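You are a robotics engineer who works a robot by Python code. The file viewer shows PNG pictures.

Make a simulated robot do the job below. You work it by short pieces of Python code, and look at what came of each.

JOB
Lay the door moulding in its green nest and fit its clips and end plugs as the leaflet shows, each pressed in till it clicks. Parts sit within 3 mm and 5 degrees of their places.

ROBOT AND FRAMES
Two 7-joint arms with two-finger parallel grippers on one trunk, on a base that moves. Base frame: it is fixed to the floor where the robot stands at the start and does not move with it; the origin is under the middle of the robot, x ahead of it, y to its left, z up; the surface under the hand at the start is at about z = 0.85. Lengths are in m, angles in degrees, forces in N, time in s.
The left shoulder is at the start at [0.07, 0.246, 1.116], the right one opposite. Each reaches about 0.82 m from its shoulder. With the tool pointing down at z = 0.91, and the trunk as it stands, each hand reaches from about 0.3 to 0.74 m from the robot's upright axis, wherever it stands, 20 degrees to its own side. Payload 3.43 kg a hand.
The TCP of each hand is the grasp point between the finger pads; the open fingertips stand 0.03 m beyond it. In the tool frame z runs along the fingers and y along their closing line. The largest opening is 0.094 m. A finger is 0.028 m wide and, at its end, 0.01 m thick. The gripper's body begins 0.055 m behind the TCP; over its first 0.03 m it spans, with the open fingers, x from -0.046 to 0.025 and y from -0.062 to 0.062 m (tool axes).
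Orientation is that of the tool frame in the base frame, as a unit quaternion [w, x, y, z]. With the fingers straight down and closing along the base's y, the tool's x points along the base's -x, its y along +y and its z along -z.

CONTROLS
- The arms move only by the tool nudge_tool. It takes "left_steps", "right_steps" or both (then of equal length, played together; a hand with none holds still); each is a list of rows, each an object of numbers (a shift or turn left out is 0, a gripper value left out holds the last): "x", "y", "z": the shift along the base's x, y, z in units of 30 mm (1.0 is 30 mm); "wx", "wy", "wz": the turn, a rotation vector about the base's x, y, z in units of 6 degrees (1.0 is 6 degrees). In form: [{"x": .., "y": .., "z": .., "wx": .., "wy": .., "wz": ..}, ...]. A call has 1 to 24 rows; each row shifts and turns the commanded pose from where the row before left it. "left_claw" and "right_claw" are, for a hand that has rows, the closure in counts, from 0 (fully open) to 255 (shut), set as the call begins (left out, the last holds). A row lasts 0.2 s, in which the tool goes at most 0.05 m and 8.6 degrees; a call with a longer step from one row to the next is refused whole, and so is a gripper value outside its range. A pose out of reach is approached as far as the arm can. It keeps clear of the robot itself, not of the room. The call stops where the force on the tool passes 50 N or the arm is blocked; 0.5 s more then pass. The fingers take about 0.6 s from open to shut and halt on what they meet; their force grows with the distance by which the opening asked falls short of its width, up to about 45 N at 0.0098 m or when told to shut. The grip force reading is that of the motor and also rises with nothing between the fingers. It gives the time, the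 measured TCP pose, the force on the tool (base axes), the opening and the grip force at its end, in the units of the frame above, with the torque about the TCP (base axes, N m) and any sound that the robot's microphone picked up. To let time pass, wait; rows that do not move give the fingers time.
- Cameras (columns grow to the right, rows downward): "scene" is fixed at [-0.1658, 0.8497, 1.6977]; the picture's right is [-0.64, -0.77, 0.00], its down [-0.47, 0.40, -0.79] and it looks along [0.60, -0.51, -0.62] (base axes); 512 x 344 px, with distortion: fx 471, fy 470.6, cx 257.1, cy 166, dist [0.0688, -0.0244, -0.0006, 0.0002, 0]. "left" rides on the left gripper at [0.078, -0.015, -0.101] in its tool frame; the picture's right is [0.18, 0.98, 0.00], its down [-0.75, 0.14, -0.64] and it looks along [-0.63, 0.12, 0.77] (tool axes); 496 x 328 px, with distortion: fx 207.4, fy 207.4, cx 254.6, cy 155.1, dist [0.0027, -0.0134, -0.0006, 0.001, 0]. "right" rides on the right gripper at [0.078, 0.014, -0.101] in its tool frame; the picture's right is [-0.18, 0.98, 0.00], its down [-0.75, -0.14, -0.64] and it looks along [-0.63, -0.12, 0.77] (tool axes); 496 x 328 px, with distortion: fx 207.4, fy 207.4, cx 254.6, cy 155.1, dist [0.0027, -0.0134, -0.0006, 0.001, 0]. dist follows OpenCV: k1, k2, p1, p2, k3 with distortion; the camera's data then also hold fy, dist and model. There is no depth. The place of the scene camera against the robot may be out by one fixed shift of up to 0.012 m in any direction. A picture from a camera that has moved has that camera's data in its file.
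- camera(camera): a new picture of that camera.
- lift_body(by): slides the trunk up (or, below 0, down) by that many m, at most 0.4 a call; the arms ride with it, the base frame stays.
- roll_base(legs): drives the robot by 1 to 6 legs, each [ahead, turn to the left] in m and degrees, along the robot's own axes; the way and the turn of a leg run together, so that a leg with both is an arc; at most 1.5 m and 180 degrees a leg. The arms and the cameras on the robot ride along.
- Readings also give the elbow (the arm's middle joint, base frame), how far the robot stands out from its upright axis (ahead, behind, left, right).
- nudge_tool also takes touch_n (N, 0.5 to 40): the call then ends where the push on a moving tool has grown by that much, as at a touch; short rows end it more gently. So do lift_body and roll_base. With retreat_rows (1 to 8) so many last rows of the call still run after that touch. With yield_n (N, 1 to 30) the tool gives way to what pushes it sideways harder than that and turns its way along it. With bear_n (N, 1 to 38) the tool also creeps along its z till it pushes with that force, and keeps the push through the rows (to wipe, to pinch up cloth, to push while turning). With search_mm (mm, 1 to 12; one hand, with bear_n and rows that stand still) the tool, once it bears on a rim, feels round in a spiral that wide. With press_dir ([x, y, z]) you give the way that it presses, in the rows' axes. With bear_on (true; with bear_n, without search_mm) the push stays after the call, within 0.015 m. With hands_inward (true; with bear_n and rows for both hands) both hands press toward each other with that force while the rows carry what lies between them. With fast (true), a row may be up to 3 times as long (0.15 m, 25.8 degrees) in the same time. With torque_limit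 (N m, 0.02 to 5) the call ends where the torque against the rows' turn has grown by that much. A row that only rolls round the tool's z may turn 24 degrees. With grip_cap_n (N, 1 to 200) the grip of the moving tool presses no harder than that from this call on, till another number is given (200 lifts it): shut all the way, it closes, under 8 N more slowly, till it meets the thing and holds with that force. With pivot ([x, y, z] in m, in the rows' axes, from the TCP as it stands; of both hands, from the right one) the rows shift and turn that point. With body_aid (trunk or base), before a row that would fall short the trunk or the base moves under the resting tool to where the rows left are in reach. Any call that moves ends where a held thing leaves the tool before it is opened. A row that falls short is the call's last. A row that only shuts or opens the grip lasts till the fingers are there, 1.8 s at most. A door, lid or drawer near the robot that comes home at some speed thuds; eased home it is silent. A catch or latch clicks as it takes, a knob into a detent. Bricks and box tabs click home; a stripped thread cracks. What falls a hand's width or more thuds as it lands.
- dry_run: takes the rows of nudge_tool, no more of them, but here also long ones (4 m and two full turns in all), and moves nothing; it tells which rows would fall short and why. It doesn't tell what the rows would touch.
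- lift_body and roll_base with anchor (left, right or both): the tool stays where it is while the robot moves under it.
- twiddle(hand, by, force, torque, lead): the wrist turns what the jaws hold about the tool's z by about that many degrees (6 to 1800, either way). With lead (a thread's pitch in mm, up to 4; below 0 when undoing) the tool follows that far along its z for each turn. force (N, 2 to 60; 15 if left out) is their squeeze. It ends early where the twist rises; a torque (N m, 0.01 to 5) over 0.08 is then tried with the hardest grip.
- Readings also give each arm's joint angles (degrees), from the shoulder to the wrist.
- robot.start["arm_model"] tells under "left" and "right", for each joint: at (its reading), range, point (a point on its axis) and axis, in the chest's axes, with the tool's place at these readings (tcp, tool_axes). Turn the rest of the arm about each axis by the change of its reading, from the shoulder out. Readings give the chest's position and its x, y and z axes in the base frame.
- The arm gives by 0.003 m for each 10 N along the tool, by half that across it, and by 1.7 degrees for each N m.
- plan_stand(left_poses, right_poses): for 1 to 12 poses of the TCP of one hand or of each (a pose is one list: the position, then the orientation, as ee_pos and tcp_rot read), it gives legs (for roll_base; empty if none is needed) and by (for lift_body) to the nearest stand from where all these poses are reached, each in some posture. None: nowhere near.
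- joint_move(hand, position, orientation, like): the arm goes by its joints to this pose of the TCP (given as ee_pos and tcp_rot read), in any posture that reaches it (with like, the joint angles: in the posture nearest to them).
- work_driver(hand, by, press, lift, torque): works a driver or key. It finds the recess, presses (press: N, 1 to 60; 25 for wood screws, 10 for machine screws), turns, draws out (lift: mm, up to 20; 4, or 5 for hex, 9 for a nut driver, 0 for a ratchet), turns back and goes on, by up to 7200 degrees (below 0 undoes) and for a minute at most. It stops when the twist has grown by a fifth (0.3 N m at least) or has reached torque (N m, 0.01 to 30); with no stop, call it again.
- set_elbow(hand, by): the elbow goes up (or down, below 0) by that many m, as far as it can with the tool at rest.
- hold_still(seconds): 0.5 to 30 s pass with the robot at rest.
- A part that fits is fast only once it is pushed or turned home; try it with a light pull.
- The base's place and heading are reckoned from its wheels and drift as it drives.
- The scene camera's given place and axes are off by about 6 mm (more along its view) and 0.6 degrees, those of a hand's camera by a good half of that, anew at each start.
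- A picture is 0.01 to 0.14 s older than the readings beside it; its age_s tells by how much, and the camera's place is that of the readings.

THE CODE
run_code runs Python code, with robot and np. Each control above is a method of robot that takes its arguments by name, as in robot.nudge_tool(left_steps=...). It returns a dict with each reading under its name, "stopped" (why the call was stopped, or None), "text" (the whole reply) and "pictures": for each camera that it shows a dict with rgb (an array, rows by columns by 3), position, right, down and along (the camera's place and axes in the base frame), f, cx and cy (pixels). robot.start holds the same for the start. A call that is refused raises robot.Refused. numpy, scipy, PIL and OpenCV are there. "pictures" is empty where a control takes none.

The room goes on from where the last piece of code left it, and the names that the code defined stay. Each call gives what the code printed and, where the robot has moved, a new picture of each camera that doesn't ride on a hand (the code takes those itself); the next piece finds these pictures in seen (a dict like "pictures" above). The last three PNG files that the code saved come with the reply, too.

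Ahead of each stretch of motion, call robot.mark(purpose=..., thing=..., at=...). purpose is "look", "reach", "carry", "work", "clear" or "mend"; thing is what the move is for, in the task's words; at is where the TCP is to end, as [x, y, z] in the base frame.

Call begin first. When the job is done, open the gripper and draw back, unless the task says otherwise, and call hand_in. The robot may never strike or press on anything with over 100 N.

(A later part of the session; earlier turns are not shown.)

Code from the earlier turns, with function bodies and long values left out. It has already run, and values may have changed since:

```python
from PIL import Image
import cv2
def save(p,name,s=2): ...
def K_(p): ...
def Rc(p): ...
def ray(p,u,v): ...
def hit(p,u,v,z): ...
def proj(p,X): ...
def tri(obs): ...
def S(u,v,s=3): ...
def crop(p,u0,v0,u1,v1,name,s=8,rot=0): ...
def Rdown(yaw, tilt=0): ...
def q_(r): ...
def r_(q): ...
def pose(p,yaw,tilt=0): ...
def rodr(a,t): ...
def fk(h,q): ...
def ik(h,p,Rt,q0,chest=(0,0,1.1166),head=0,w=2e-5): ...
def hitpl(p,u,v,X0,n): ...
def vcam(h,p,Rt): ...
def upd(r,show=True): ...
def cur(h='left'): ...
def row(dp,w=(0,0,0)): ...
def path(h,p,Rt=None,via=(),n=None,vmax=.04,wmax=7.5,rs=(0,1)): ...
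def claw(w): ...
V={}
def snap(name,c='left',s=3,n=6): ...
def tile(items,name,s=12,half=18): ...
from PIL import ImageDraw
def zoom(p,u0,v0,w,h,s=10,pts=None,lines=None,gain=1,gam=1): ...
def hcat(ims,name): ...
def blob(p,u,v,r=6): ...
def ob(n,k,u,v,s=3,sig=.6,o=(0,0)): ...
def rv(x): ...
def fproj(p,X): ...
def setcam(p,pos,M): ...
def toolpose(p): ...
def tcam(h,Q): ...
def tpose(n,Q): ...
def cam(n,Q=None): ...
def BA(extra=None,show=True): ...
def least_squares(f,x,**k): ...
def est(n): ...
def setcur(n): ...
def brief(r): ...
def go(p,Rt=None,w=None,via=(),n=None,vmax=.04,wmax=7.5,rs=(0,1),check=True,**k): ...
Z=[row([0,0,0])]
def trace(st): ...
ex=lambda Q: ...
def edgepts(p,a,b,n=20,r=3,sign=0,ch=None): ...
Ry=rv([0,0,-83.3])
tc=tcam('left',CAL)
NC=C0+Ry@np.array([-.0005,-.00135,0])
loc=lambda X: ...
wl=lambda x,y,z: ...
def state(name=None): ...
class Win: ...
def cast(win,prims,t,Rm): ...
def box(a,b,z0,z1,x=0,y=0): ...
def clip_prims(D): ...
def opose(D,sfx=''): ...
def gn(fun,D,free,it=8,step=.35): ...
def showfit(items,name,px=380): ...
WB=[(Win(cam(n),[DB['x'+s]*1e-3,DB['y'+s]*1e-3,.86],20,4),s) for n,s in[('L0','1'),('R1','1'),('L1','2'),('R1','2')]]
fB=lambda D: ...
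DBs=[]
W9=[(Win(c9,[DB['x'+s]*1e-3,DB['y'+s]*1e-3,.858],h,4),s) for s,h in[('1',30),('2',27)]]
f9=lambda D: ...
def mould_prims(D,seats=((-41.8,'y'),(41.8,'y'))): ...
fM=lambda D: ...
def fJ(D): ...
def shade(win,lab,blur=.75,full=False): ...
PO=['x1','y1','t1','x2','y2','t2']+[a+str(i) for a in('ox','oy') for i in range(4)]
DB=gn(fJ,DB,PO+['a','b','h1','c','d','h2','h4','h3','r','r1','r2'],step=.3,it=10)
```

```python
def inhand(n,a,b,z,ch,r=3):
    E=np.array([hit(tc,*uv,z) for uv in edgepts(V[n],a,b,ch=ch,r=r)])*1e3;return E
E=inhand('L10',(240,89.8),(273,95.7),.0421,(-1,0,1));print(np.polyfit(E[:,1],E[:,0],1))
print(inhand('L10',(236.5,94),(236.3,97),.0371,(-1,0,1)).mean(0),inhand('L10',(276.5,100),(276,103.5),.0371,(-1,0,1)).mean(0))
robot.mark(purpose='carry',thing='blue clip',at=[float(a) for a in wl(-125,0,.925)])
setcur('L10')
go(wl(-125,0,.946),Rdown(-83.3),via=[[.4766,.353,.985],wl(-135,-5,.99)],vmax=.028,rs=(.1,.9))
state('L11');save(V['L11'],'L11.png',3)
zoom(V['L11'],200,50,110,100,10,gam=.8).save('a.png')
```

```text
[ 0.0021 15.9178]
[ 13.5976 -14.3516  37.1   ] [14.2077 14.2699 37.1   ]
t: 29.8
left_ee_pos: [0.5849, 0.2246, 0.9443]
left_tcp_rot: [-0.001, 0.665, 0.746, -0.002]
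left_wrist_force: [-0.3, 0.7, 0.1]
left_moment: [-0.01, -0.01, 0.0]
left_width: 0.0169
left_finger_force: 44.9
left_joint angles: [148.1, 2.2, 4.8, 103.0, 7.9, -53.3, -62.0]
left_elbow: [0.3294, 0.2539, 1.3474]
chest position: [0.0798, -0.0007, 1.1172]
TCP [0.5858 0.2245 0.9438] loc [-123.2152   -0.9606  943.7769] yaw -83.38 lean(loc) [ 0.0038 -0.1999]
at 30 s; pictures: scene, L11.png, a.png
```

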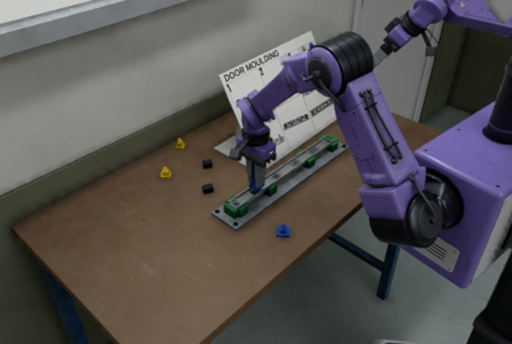

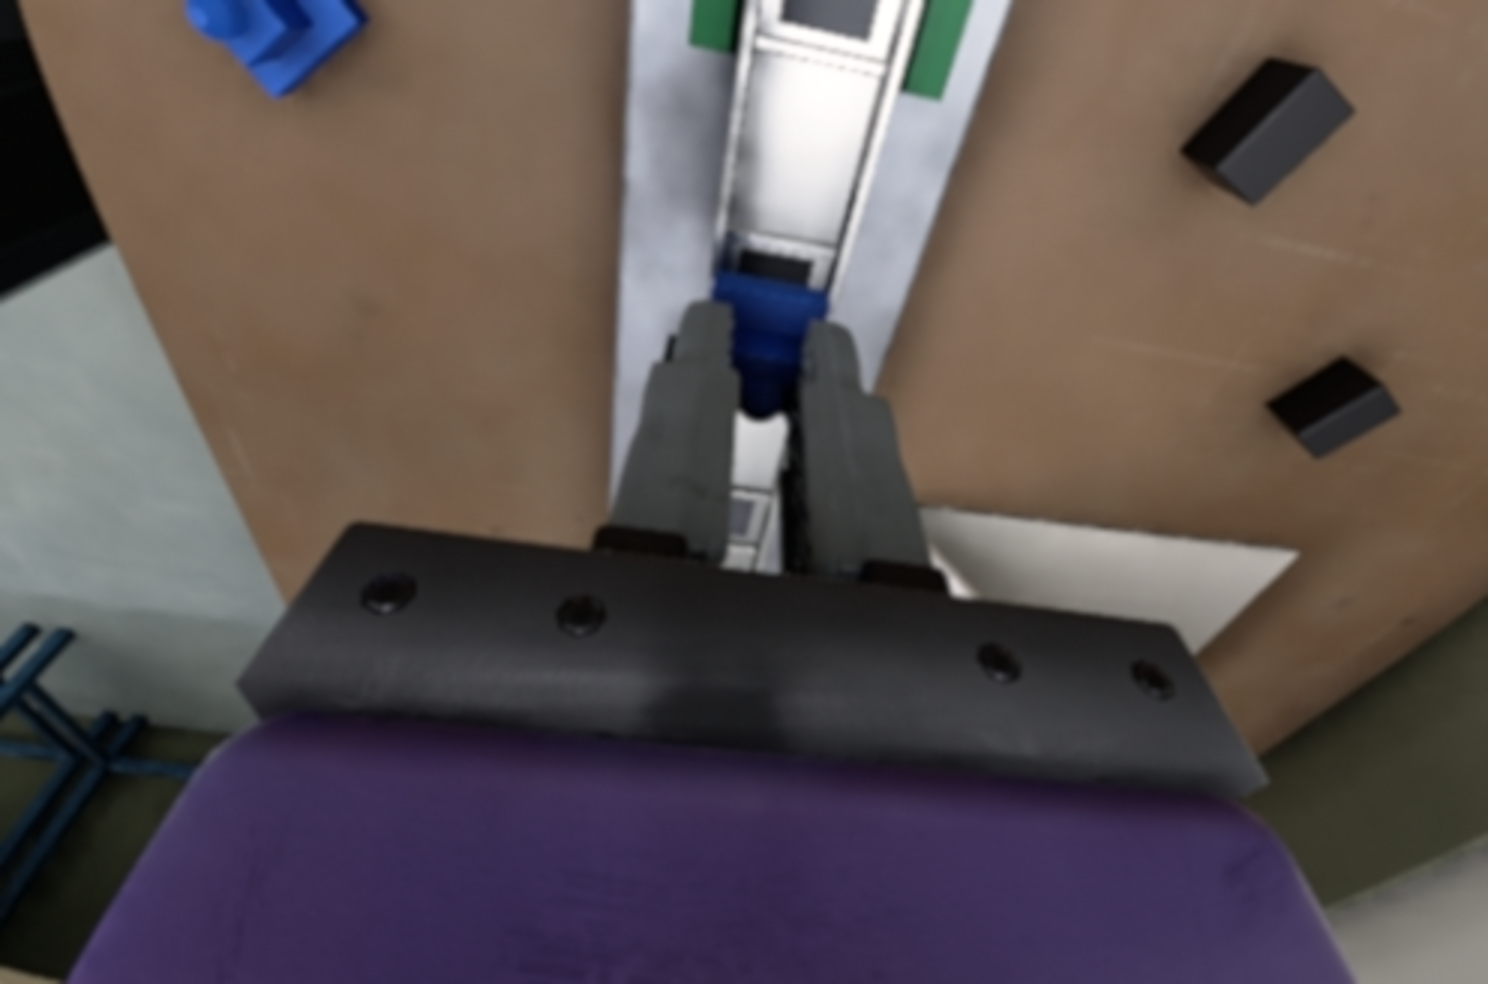

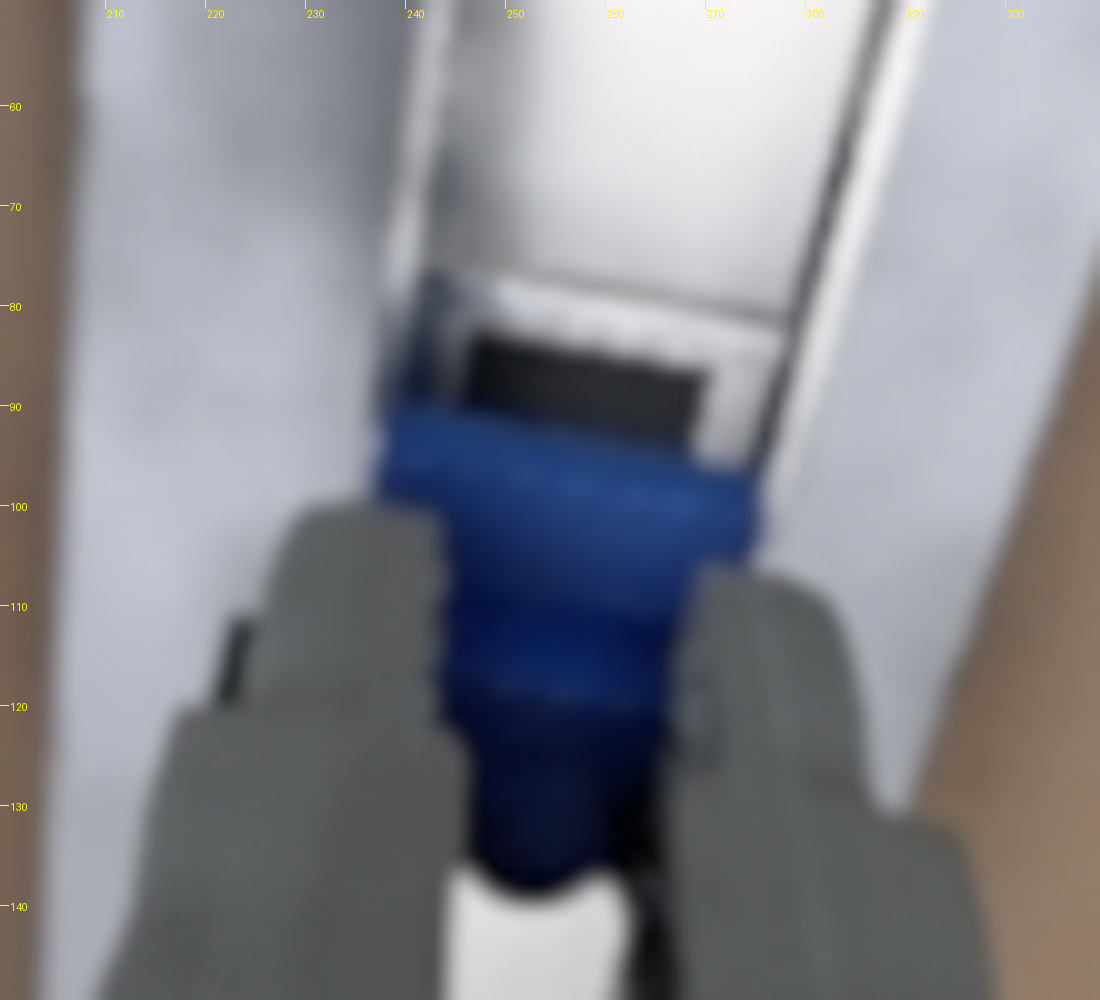

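```python
ZF=.8831
def wedge(n,a,b,z,ch=None,r=2.5,sign=0):
    c=cam(n);E=np.array([loc(hit(c,*uv,z)) for uv in edgepts(V[n],a,b,ch=ch,r=r,sign=sign)]);return np.median(E,0)[:2]
print('near edge',wedge('L11',(249,82.7),(268,86),ZF))
print('sides',wedge('L11',(246.3,84),(245.7,88),ZF),wedge('L11',(270.2,88),(269,93),ZF))
print('plug seat far',wedge('L11',(263,7.8),(287,13.2),ZF),'sides',wedge('L11',(260.8,2),(260.2,5),ZF),wedge('L11',(293,3),(290.5,11),ZF))
print('green',wedge('L11',(231,2),(230,12),.8874),wedge('L11',(322.5,3),(314,30),.8874),wedge('L11',(232,14.8),(241,17),.8874),wedge('L11',(304,30.5),(311,32),.8874))
t,Rm=est('L11');zb=t[2]-.0421
print('clip near',wedge('L11',(247,91.2),(267,94.8),zb,(-1,0,1)),'sides',wedge('L11',(237.3,95),(237,98),zb+.005,(-1,0,1)),wedge('L11',(275.7,100),(275.2,103.5),zb+.005,(-1,0,1)))
print('block top edge',wedge('L11',(247,117),(263,119.3),zb+.0175,(0,0,1),2),'far top edge',wedge('L11',(259,137),(260.5,137.2),zb+.005,None,2))
print('tool axis at foot',loc(t+Rm@[0,0,.0421]))
```

```text
near edge [-138.5849    0.1705]
sides [-135.4707   -9.2475] [-135.3377   10.1074]
plug seat far [-188.4549    1.1133] sides [-190.1646   -9.2134] [-192.1195   10.4605]
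green [-185.207   -27.5897] [-190.6149   28.887 ] [-181.1558  -22.8049] [-181.0933   24.807 ]
clip near [-139.2615   -1.2167] sides [-136.141   -15.0508] [-137.316    12.5438]
block top edge [-127.5586   -0.5265] far top edge [-104.2325    7.8278]
tool axis at foot [-123.2124   -1.1075  901.6772]
at 30 s; pictures: none, as the robot has not moved
```

```python
setcur('L11')
go(wl(-124.7,.7,.9365),Rdown(-83.35),n=2)
state('L12');zoom(V['L12'],200,50,110,100,10,gam=.8).save('a.png')
```

```text
t: 30.6
left_ee_pos: [0.5861, 0.2261, 0.9359]
left_tcp_rot: [-0.002, 0.665, 0.746, -0.002]
left_wrist_force: [0.5, -0.2, 0.2]
left_moment: [0.01, -0.01, 0.01]
left_width: 0.0169
left_finger_force: 45.1
left_joint angles: [147.2, 1.5, 4.0, 102.9, 8.9, -52.2, -63.6]
left_elbow: [0.3316, 0.2505, 1.3432]
chest position: [0.0806, -0.0009, 1.1176]
TCP [0.5864 0.2271 0.936 ] loc [-125.7647   -0.062   936.0364] yaw -83.38 lean(loc) [-0.0446 -0.2593]
at 31 s; pictures: scene, a.png
```

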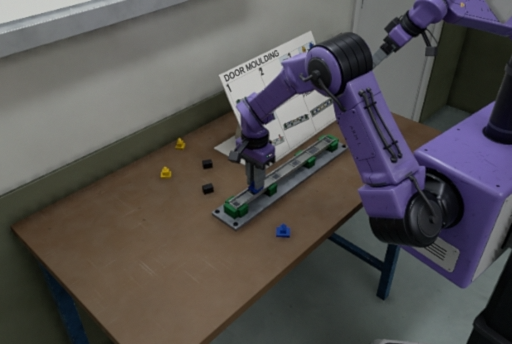

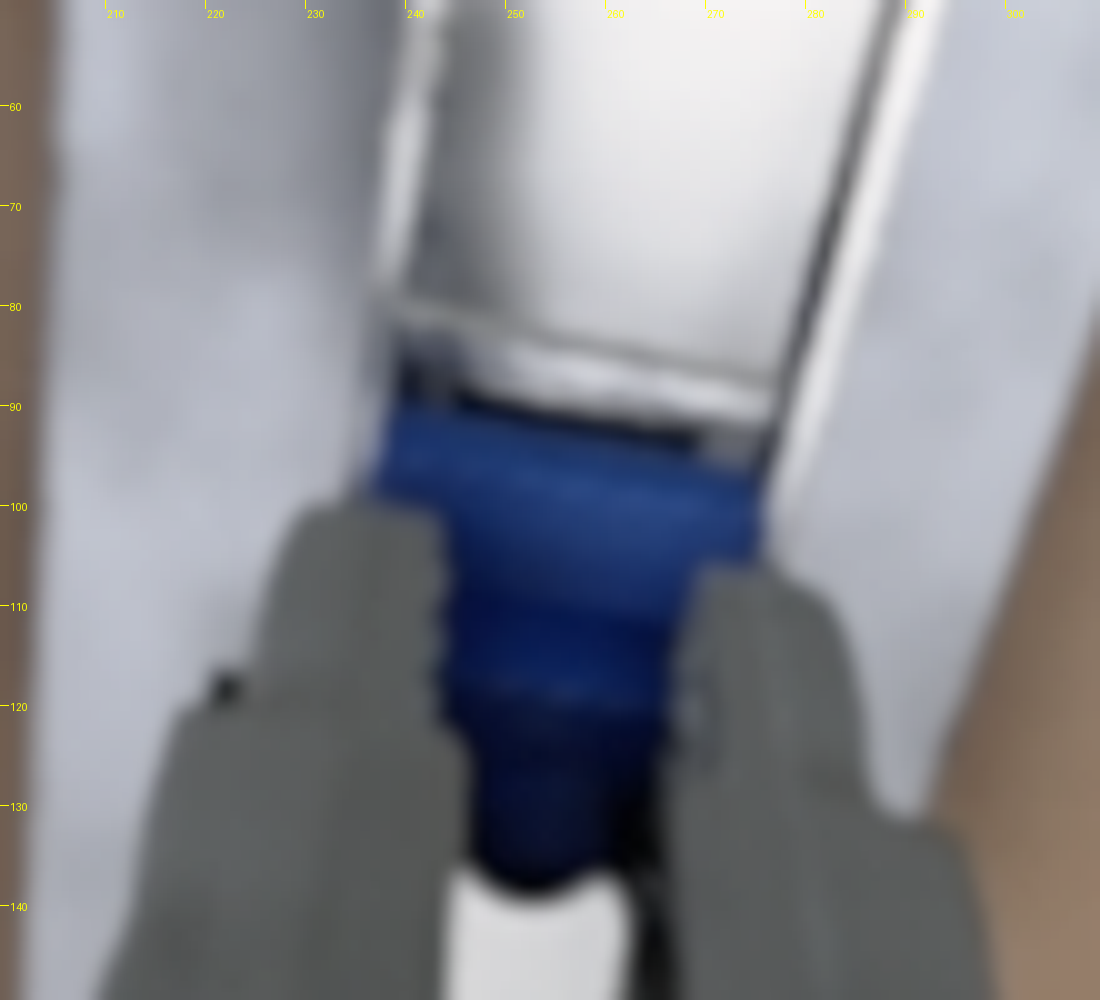

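```python
from scipy.ndimage import map_coordinates
def ortho(n,x0,x1,y0,y1,z,res=.1):
    xs=np.arange(x0,x1,res);ys=np.arange(y0,y1,res);X,Y=np.meshgrid(xs,ys,indexing='ij')
    Pw=NC+np.c_[X.ravel()*1e-3,Y.ravel()*1e-3,np.full(X.size,z)]@Ry.T;uv=fproj(cam(n),Pw).astype(np.float32)
    return cv2.remap(V[n]['f32'],uv[:,0].reshape(X.shape),uv[:,1].reshape(X.shape),cv2.INTER_CUBIC),xs,ys
def ex_(n,x,y0,y1,z,sign,ch=(1,1,1),r=2.5,line=False):
    im,xs,ys=ortho(n,x-r,x+r,y0,y1,z,.05);pr=(im@np.array(ch,np.float32)).mean(1)
    if line: return xs[pr.argmin()]
    d=cv2.GaussianBlur(np.gradient(pr)[:,None]*sign,(0,0),3)[:,0];return round(float(xs[d.argmax()]),2)
def ey_(n,y,x0,x1,z,sign,ch=(1,1,1),r=2.5):
    im,xs,ys=ortho(n,x0,x1,y-r,y+r,z,.05);pr=(im@np.array(ch,np.float32)).mean(0)
    d=cv2.GaussianBlur(np.gradient(pr)[:,None]*sign,(0,0),3)[:,0];return round(float(ys[d.argmax()]),2)
def oimg(n,x0,x1,z,y0=-30,y1=30,gam=.8):
    im,xs,ys=ortho(n,x0,x1,y0,y1,z);I=Image.fromarray((255*(np.clip(im,0,255)/255)**gam).astype(np.uint8));d=ImageDraw.Draw(I)
    for x in range(int(np.ceil(x0/5)*5),int(x1),5): d.line([0,(x-x0)*10,12,(x-x0)*10],fill=(255,0,0));d.text((14,(x-x0)*10-5),str(x),fill=(255,0,0))
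    for y in range(int(np.ceil(y0/5)*5),int(y1),5): d.line([(y-y0)*10,0,(y-y0)*10,12],fill=(255,0,0));d.text(((y-y0)*10+2,12),str(y),fill=(255,0,0))
    return I
for n in('L11','L12'):
    zb=est(n)[0][2]-.0421;x=loc(est(n)[0])[0]
    print(n,'plugfar',ex_(n,-188.5,-6,8,ZF,1),'ribline',ex_(n,-144.5,0,12,ZF+.003,0,line=True,r=2),'dark',ex_(n,-138.6,-4,8,ZF,-1),'darksides',ey_(n,-9.3,-191,-189.5,ZF,-1),ey_(n,10.3,-192,-189.5,ZF,1),'green',ey_(n,-27.6,-188,-183,.8874,-1),ey_(n,28.9,-190,-183,.8874,1),'clip',ex_(n,x-16,-13,13,zb,1,(-1,0,1)),ey_(n,-14.5,x-13,x-11,zb+.005,1,(-1,0,1)),ey_(n,13.5,x-15,x-12,zb+.005,-1,(-1,0,1)))
hcat([oimg('L11',-195,-100,ZF),oimg('L12',-195,-100,.8916)],'a.png')
```

```text
L11 plugfar -188.45 ribline -144.7999999999996 dark -138.55 darksides -9.2 10.5 green -27.55 28.9 clip -139.22 -15.0 12.55
L12 plugfar -189.0 ribline -145.39999999999975 dark -139.2 darksides -9.2 10.4 green -27.45 28.8 clip -141.81 -14.8 13.7
at 31 s; pictures: a.png
```

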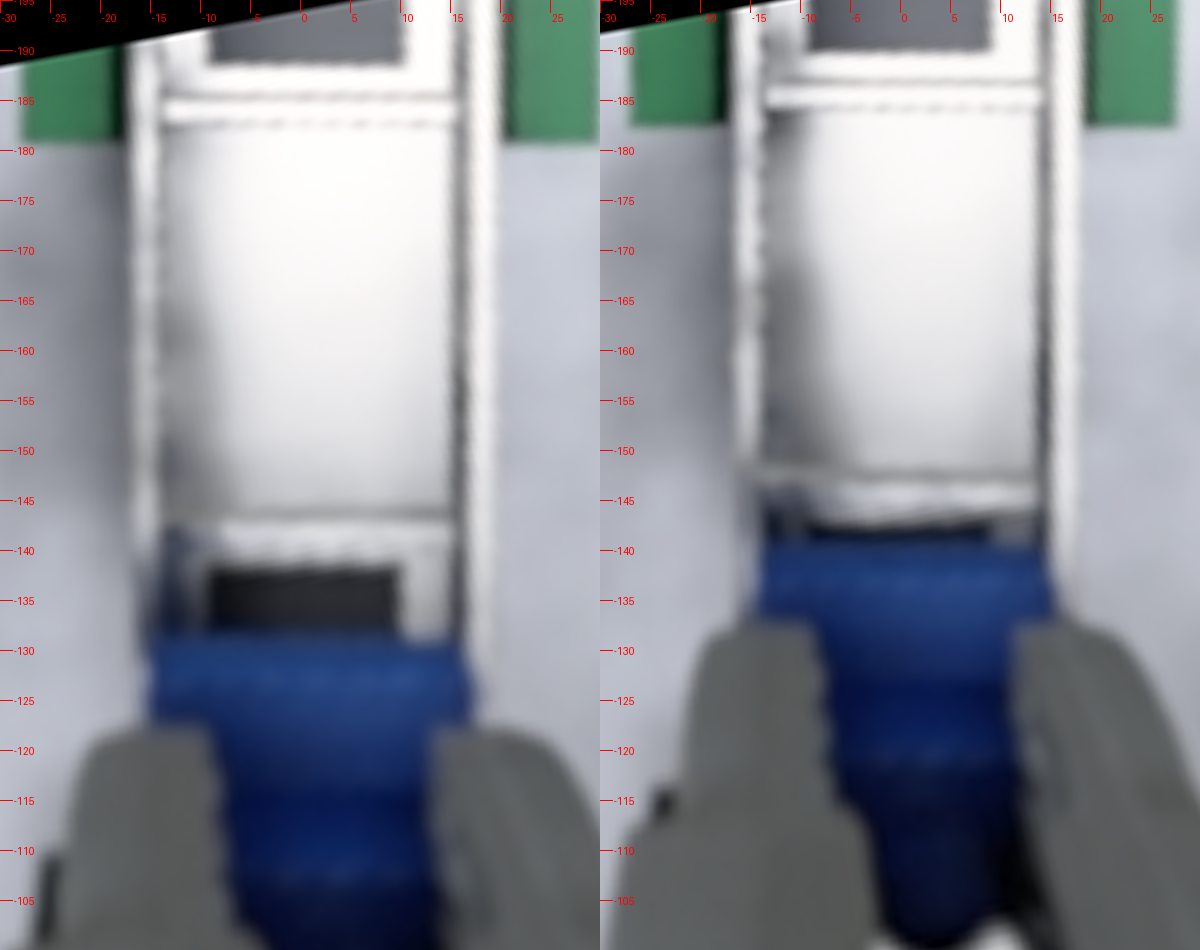

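```python
dl=lambda x,y,z:Ry@np.array([x,y,z])*1e-3
brief(robot.nudge_tool(left_steps=[row(dl(.2,.9,-1))]+[row(dl(0,0,-2))]*7,touch_n=5))
state('L13');zoom(V['L13'],200,50,110,100,10,gam=.8).save('a.png')
```

```text
t: 32.9
left_ee_pos: [0.5868, 0.2287, 0.9255]
left_tcp_rot: [-0.003, 0.664, 0.747, -0.002]
left_wrist_force: [-1.1, -1.3, -0.9]
left_moment: [-0.07, 0.01, 0.03]
left_width: 0.0169
left_finger_force: 44.8
left_joint angles: [145.4, 1.6, 3.9, 102.4, 8.4, -50.9, -64.0]
left_elbow: [0.3406, 0.2475, 1.3408]
chest position: [0.0801, -0.001, 1.1175]
heard: snap
stopped in row 8 (left hand): the force on the tool changed by as much as was asked; the commanded pose now lies on the row's line, as far along as the tool got
TCP [0.5873 0.2274 0.9253] loc [-125.8957    0.9188  925.3426] yaw -83.24 lean(loc) [-0.017  -0.3556]
at 33 s; pictures: scene, a.png
```

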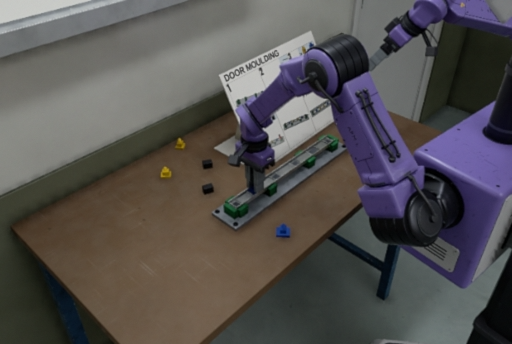

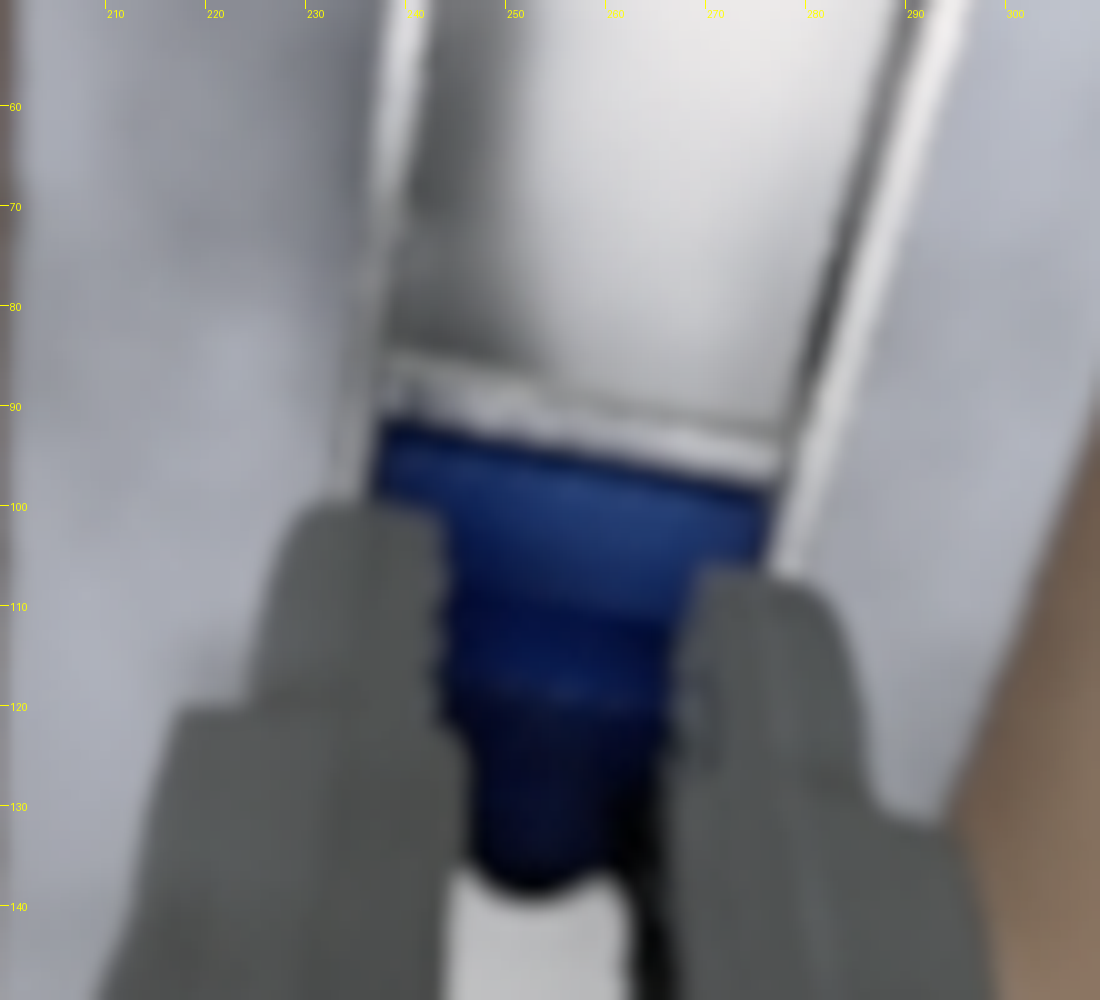

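```python
robot.mark(purpose='work',thing='blue clip',at=[float(a) for a in wl(-125.5,.8,.925)])
brief(robot.nudge_tool(left_steps=[row(dl(0,0,-2.2))]*2+Z))
state()
brief(robot.nudge_tool(left_steps=[row(dl(0,0,3.2))]*2+Z*2))
state('L14');hcat([zoom(V[n],215,0,115,130,6,gam=.8) for n in('L13','L14')],'a.png')
```

```text
t: 33.5
left_ee_pos: [0.5866, 0.2288, 0.9254]
left_tcp_rot: [-0.001, 0.664, 0.747, 0.0]
left_wrist_force: [-4.6, 0.3, 9.8]
left_moment: [-0.07, 0.02, 0.03]
left_width: 0.0169
left_finger_force: 45.3
left_joint angles: [145.2, 1.6, 3.9, 102.2, 8.3, -50.6, -64.0]
left_elbow: [0.3411, 0.2519, 1.3408]
chest position: [0.0793, -0.0014, 1.1178]
TCP [0.5873 0.2279 0.9256] loc [-126.4008    0.9211  925.6107] yaw -83.24 lean(loc) [-0.0426 -0.0783]
t: 34.5
left_ee_pos: [0.587, 0.2281, 0.927]
left_tcp_rot: [-0.003, 0.664, 0.747, -0.002]
left_wrist_force: [-3.5, -0.3, -3.1]
left_mean force: [-2.6, -1.27, -1.81]
left_moment: [-0.01, 0.16, 0.0]
left_width: 0.0169
left_finger_force: 45.0
left_joint angles: [145.6, 1.6, 3.9, 102.3, 8.4, -51.3, -63.8]
left_elbow: [0.34, 0.2504, 1.3403]
chest position: [0.08, -0.0004, 1.1177]
TCP [0.5877 0.2273 0.9271] loc [-125.8015    1.2682  927.0602] yaw -83.24 lean(loc) [-0.1325 -0.3869]
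at 34 s; pictures: scene, a.png
```

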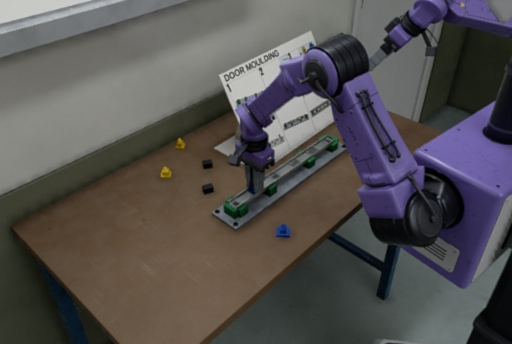

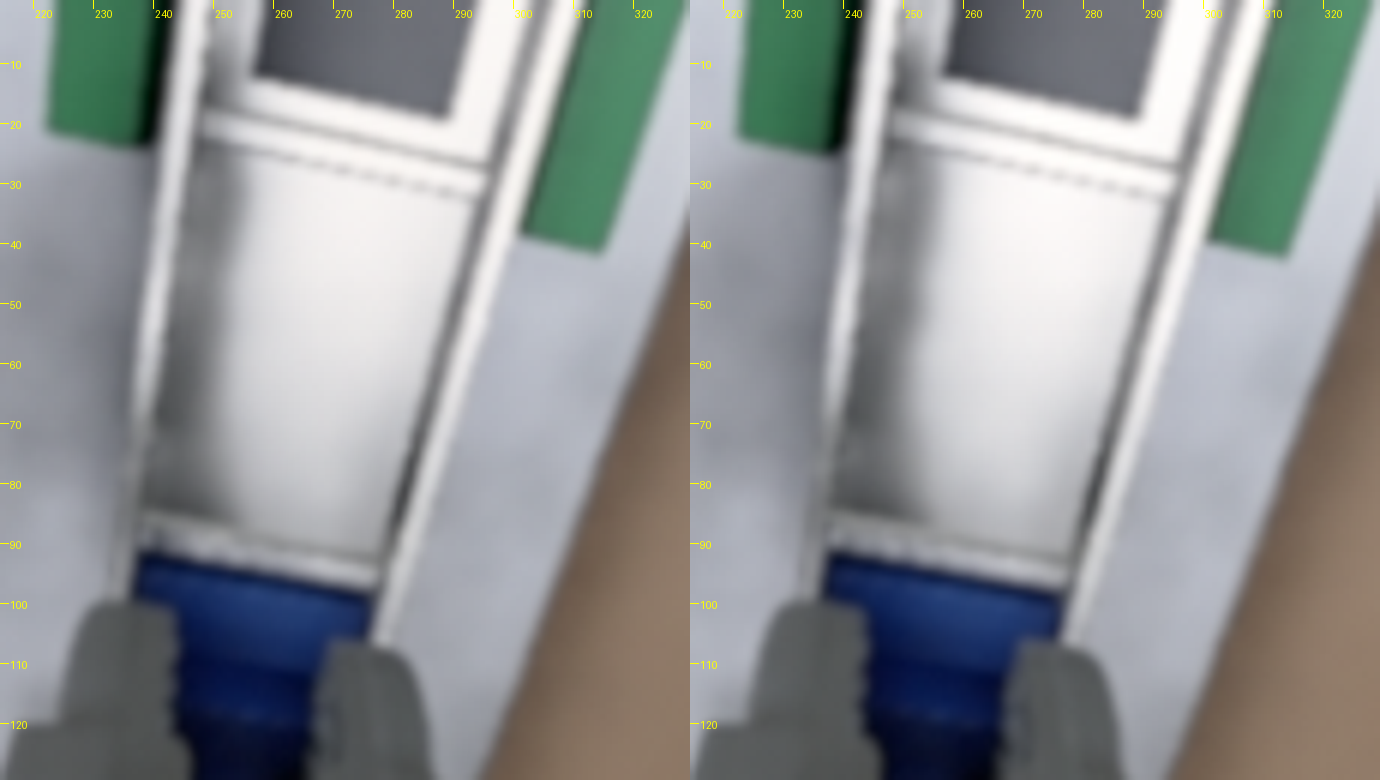

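```python
brief(robot.nudge_tool(left_steps=[row(dl(0,-.5,-2.5))]))
robot.mark(purpose='clear',thing='blue clip',at=[float(a) for a in wl(-125.5,.8,.925)])
brief(robot.nudge_tool(left_steps=Z,left_claw=claw(.04)))
t,_=state()
robot.mark(purpose='reach',thing='blue clip',at=[0.448,0.253,0.893])
go([.4479,.2531,.920],Rdown(-133.6),via=[[t[0],t[1],.985],[.455,.252,.985]],vmax=.028,rs=(.2,.9))
state('L15');save(V['L15'],'L15.png',3);snap('S15','scene',0)
crop(V['S15'],200,110,360,260,'a.png',7)
```

```text
t: 35.0
left_ee_pos: [0.5871, 0.2284, 0.926]
left_tcp_rot: [-0.001, 0.664, 0.747, -0.001]
left_wrist_force: [-1.3, -0.3, -2.5]
left_moment: [-0.02, 0.0, 0.01]
left_width: 0.0169
left_finger_force: 45.0
left_joint angles: [145.6, 1.7, 3.9, 102.6, 8.2, -50.7, -63.9]
left_elbow: [0.34, 0.2504, 1.3403]
chest position: [0.0803, -0.0005, 1.1178]
t: 35.6
left_ee_pos: [0.5874, 0.2282, 0.9259]
left_tcp_rot: [-0.001, 0.664, 0.747, -0.001]
left_wrist_force: [0.2, 0.2, -0.1]
left_mean force: [-0.57, -0.06, -0.23]
left_moment: [-0.03, -0.01, -0.04]
left_width: 0.0397
left_finger_force: 0.1
left_joint angles: [145.5, 1.7, 3.9, 102.5, 8.2, -50.7, -63.9]
left_elbow: [0.34, 0.2504, 1.3403]
chest position: [0.0804, -0.0005, 1.1178]
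TCP [0.5879 0.2282 0.9257] loc [-126.6584    1.6349  925.7395] yaw -83.22 lean(loc) [ 0.0188 -0.1781]
t: 38.8
left_ee_pos: [0.4459, 0.2536, 0.9197]
left_tcp_rot: [0.0, 0.92, 0.392, 0.003]
left_wrist_force: [-0.4, 0.6, 0.4]
left_moment: [0.05, -0.04, -0.03]
left_width: 0.0397
left_finger_force: 0.1
left_joint angles: [164.1, 15.5, 2.6, 135.3, -20.8, -37.6, -99.7]
left_elbow: [0.2551, 0.321, 1.3786]
chest position: [0.0803, -0.0004, 1.1179]
TCP [0.4465 0.2532 0.9194] loc [-167.9955 -135.9167  919.3896] yaw -133.89 lean(loc) [-0.0662  0.2841]
at 39 s; pictures: scene, L15.png, a.png
```

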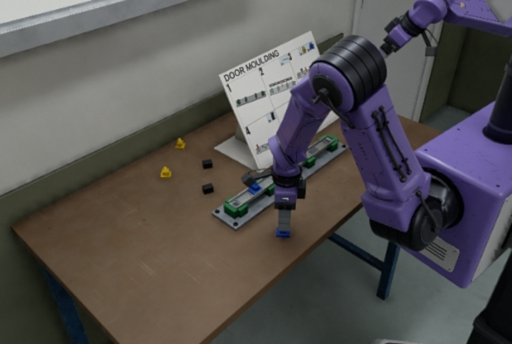

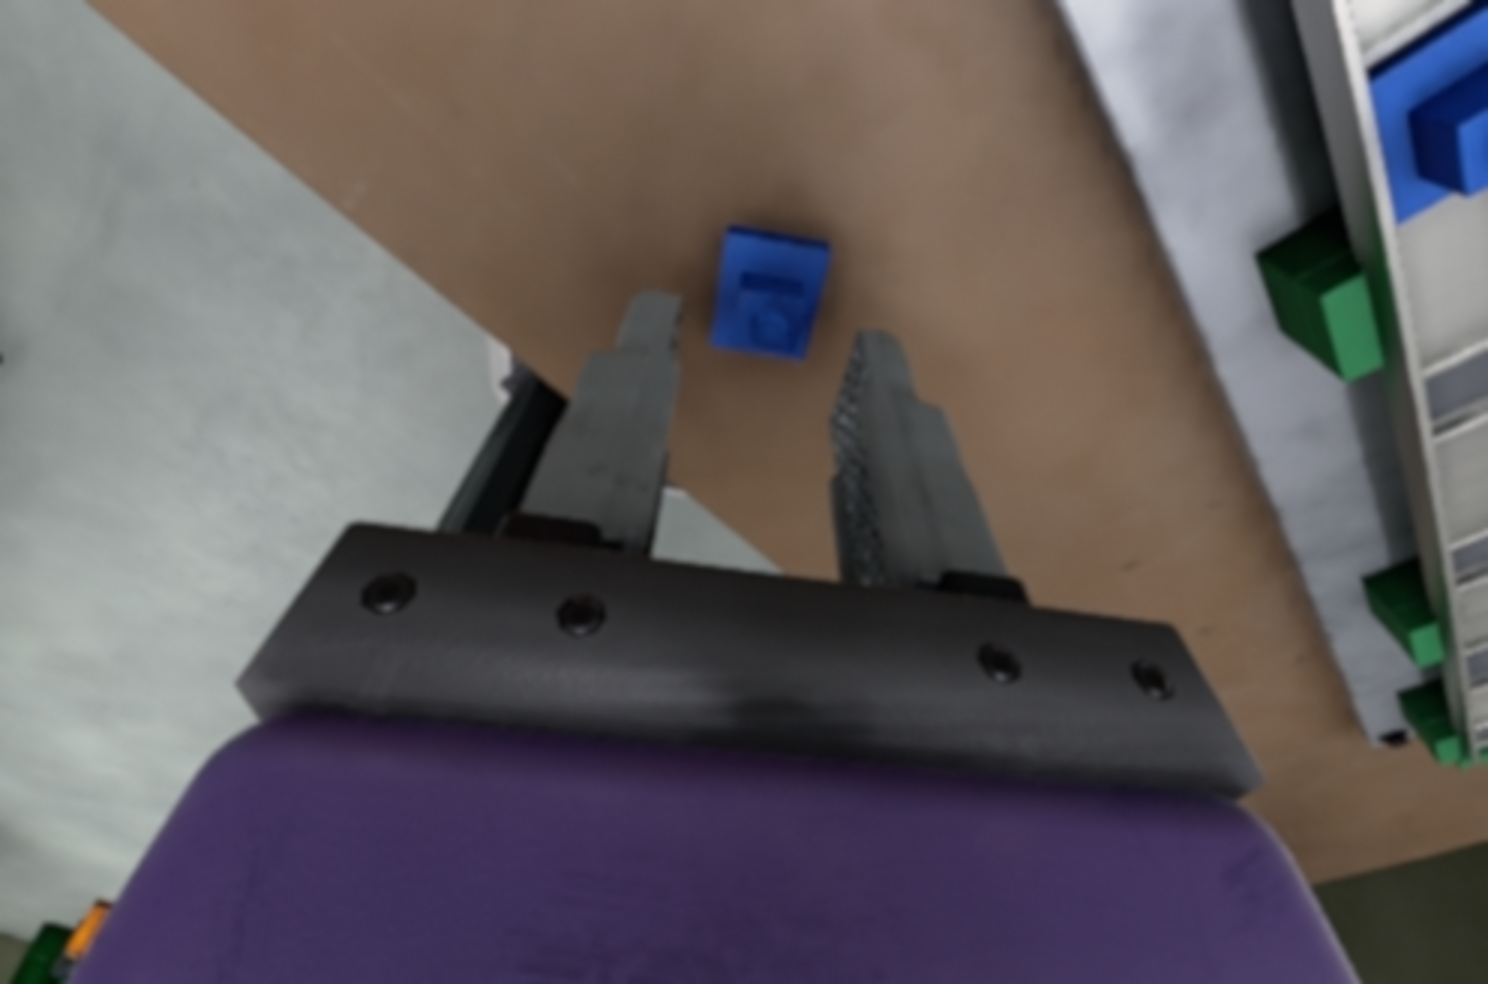

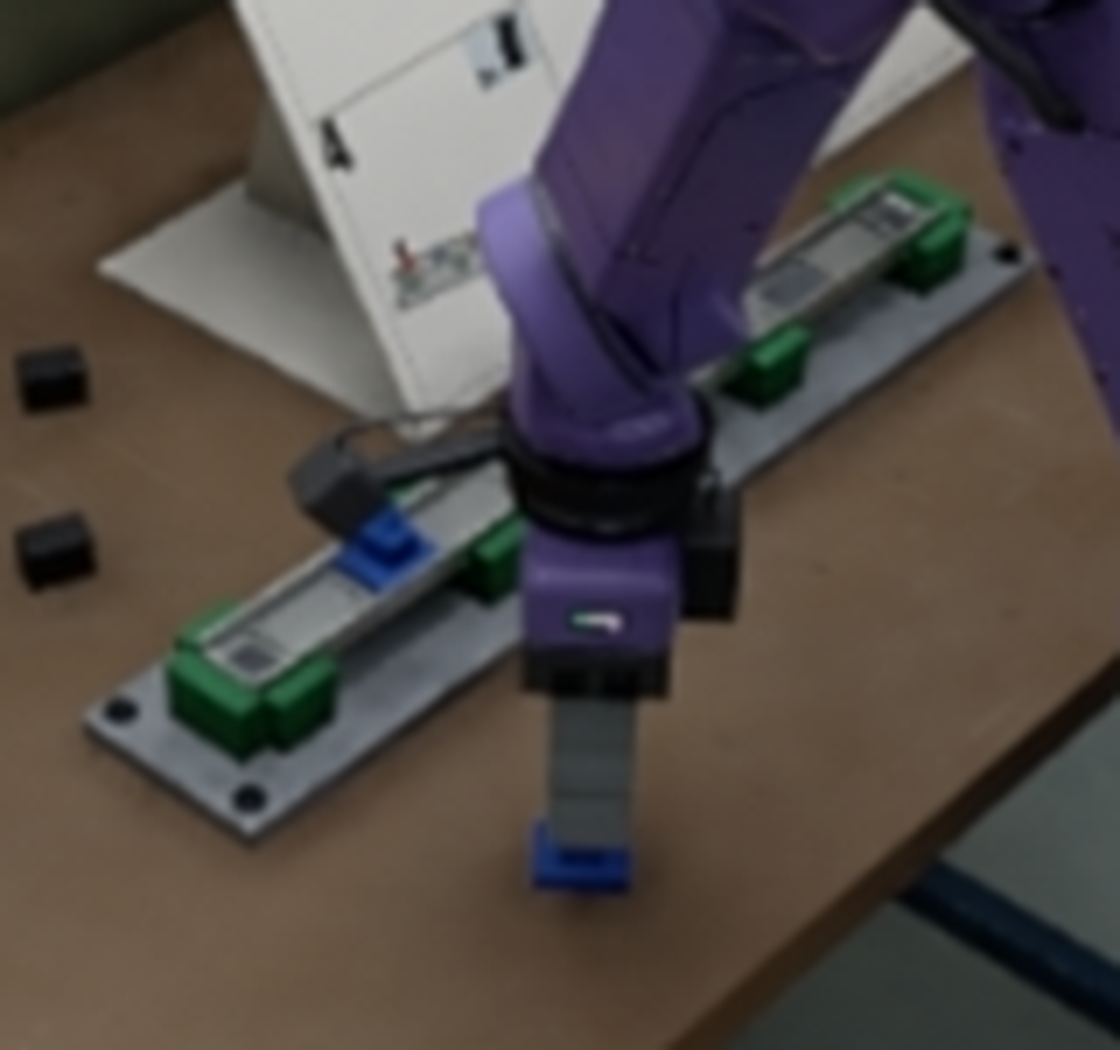

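```python
def locate(n,prims,x,y,t,half=30,z=851.3,zc=.858,show='fit.png',mask=None):
    w=Win(cam(n),[x*1e-3,y*1e-3,zc],half,4,mask);f=lambda D:shade(w,cast(w,prims,*opose(D)))
    D=gn(f,dict(x=x,y=y,t=t,z=z),['x','y','t'],step=.8,it=8);D=gn(f,D,['x','y','t'],step=.3,it=6)
    if show: showfit([(w,prims,opose(D))],show)
    return D
D=locate('L15',clip_prims(DB),447.9,253.1,-133.6,half=27)
assert abs(D['x']-447.9)<2.5 and abs(D['y']-253.1)<2.5
setcur('L15')
go([D['x']*1e-3,D['y']*1e-3,.8922],Rdown(D['t']),n=4)
t,_=state()
assert t[2]<.8945
brief(robot.nudge_tool(left_steps=Z*2,left_claw=255))
state('L16');zoom(V['L16'],205,70,100,100,8,gam=.8).save('a.png')
```

```text
{'x': 448.82, 'y': 253.13, 't': -132.93} rms 5.14
{'x': 448.82, 'y': 253.13, 't': -132.93} rms 5.14
t: 40.0
left_ee_pos: [0.449, 0.2521, 0.8942]
left_tcp_rot: [0.0, 0.917, 0.399, 0.001]
left_wrist_force: [0.2, 0.4, 0.2]
left_moment: [-0.01, 0.02, -0.02]
left_width: 0.0397
left_finger_force: 0.2
left_joint angles: [158.5, 14.1, 2.4, 134.2, -23.4, -32.1, -99.4]
left_elbow: [0.2798, 0.3156, 1.3677]
chest position: [0.0805, -0.0004, 1.1179]
TCP [0.4489 0.2531 0.8938] loc [-167.555  -133.5378  893.8037] yaw -132.99 lean(loc) [-0.0527  0.1565]
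t: 41.0
left_ee_pos: [0.4488, 0.2519, 0.8943]
left_tcp_rot: [-0.001, 0.917, 0.399, 0.002]
left_wrist_force: [0.0, 0.1, 0.9]
left_mean force: [-0.15, -0.08, 0.42]
left_moment: [0.02, -0.01, 0.02]
left_width: 0.0167
left_finger_force: 45.1
left_joint angles: [158.5, 14.0, 2.4, 134.2, -23.3, -32.1, -99.3]
left_elbow: [0.2798, 0.3156, 1.3677]
chest position: [0.0802, -0.0004, 1.1179]
TCP [0.4488 0.2529 0.8938] loc [-167.4549 -133.7238  893.8404] yaw -132.99 lean(loc) [-0.1378  0.1972]
at 41 s; pictures: scene, fit.png, a.png
```

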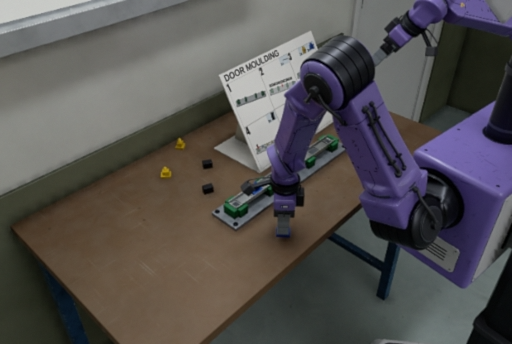

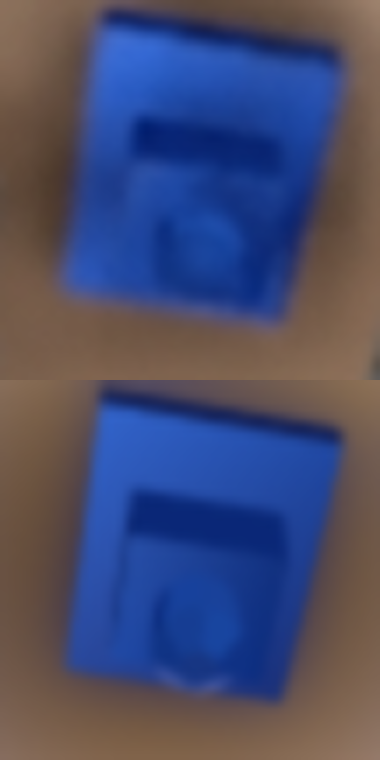

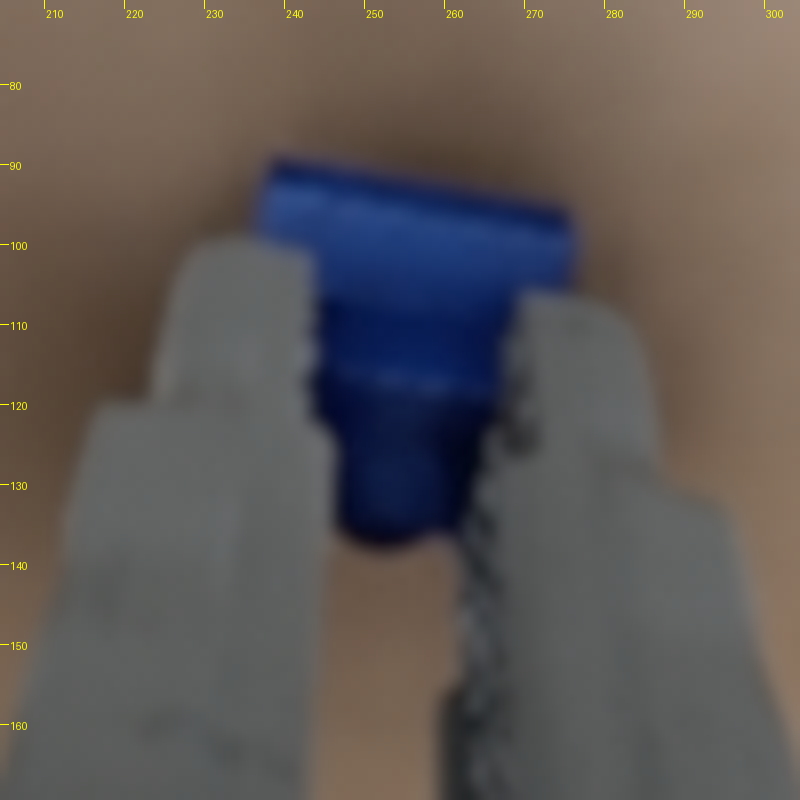

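```python
HB=.0425
robot.mark(purpose='carry',thing='blue clip',at=[float(a) for a in wl(125,.5,.926)])
setcur('L16')
go(wl(124.8,.5,.941),Rdown(-83.35),via=[[.449,.253,.995],wl(120,-3,.995)],vmax=.035,rs=(.1,.85))
state('L17');save(V['L17'],'L17.png',2)
oimg('L17',55,150,ZF).save('a.png')
```

```text
t: 44.5
left_ee_pos: [0.6164, -0.0223, 0.9395]
left_tcp_rot: [0.001, 0.664, 0.748, -0.003]
left_wrist_force: [0.3, 0.4, -0.2]
left_moment: [-0.01, 0.02, -0.03]
left_width: 0.0167
left_finger_force: 45.0
left_joint angles: [130.2, -13.2, 31.1, 73.1, 1.2, -69.1, -24.7]
left_elbow: [0.3805, 0.1664, 1.2759]
chest position: [0.0804, -0.0005, 1.1181]
TCP [ 0.617  -0.0223  0.9396] loc [125.5164   1.2416 939.646 ] yaw -83.17 lean(loc) [ 0.3174 -0.1579]
at 44 s; pictures: scene, L17.png, a.png
```

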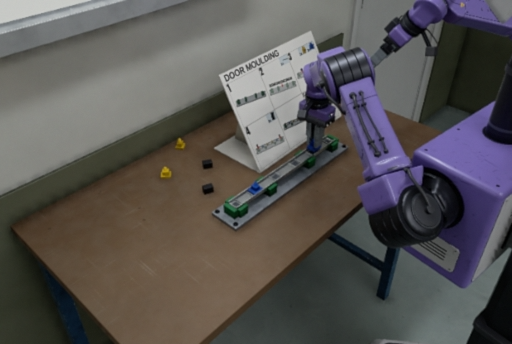

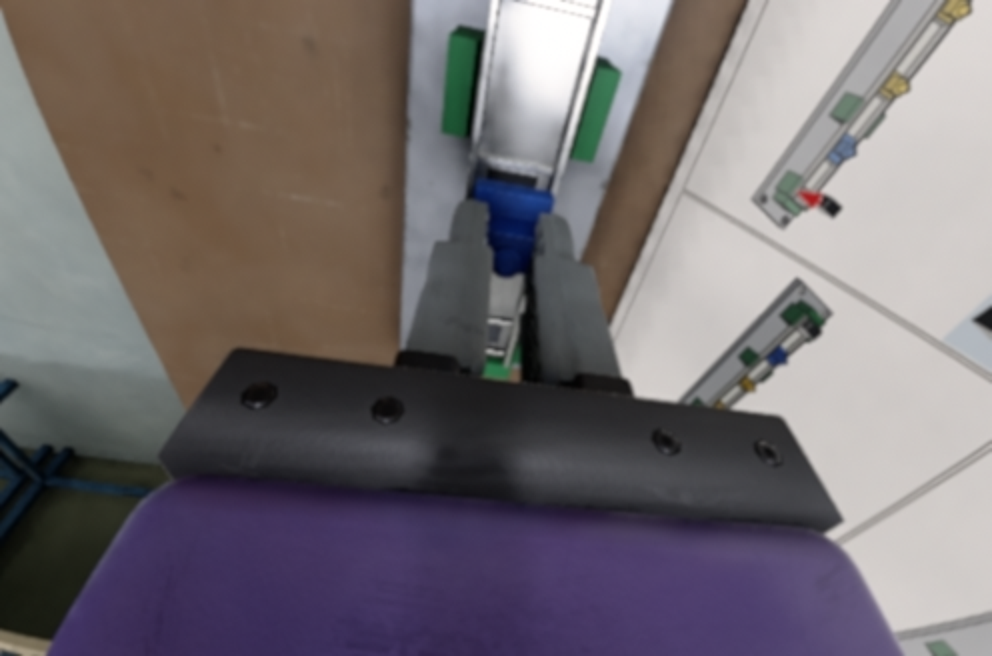

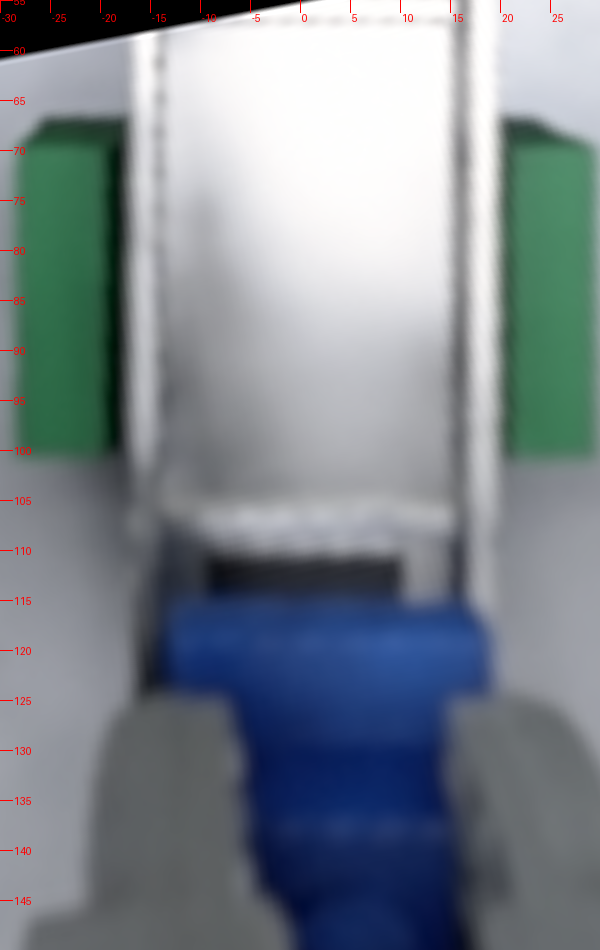

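```python
n='L17';zb=est(n)[0][2]-HB;x=loc(est(n)[0])[0]
print('dark',ex_(n,111,-4,8,ZF,-1),'sides',ey_(n,-9.3,112,114,ZF,-1),ey_(n,10.3,112,114,ZF,1),'clip',ex_(n,x-16,-12,13,zb,1,(-1,0,1)),ey_(n,-13,x-13,x-11,zb+.005,1,(-1,0,1)),ey_(n,15,x-15,x-12,zb+.005,-1,(-1,0,1)))
for n,hb in(('L12',.0421),('L13',.0421),('L17',HB)):
    t,Rm=est(n);x=loc(t)[0]
    print(n,loc(t+Rm@[0,0,hb]),'walls',[(ey_(n,-17,x-a,x-a+8,.8916,1,(1,0,0),1.5),ey_(n,18,x-a,x-a+8,.8916,-1,(1,0,0),1.5)) for a in(55,40)])
```

```text
dark 110.45 sides -9.5 10.45 clip 109.02 -12.9 15.2
L12 [-125.7975   -0.2525  893.9369] walls [(-16.35, 17.75), (-16.35, 17.6)]
L13 [-125.9082    0.6575  883.2434] walls [(-16.25, 17.75), (-16.2, 17.65)]
L17 [125.7519   1.1244 897.1469] walls [(-16.75, 18.15), (-16.7, 18.15)]
at 44 s; pictures: none, as the robot has not moved
```

```python
brief(robot.nudge_tool(left_steps=[row(dl(-1.0,-.6,-2.5),[0,0,-.15])]+[row(dl(0,0,-2))]*8,touch_n=6))
state('L18');zoom(V['L18'],200,50,110,100,8,gam=.8).save('a.png')
```

```text
t: 46.9
left_ee_pos: [0.6157, -0.0208, 0.9267]
left_tcp_rot: [0.0, 0.665, 0.747, -0.003]
left_wrist_force: [1.1, -1.0, 0.8]
left_moment: [0.1, 0.06, -0.02]
left_width: 0.0167
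left_finger_force: 45.0
left_joint angles: [129.1, -13.6, 30.5, 73.3, 0.4, -67.6, -25.1]
left_elbow: [0.3822, 0.1645, 1.2701]
chest position: [0.0802, -0.0005, 1.118]
heard: snap
stopped in row 9 (left hand): the force on the tool changed by as much as was asked; the commanded pose now lies on the row's line, as far along as the tool got
TCP [ 0.6165 -0.0211  0.9271] loc [124.3305   0.8888 927.1477] yaw -83.29 lean(loc) [ 0.1827 -0.2084]
at 47 s; pictures: scene, a.png
```

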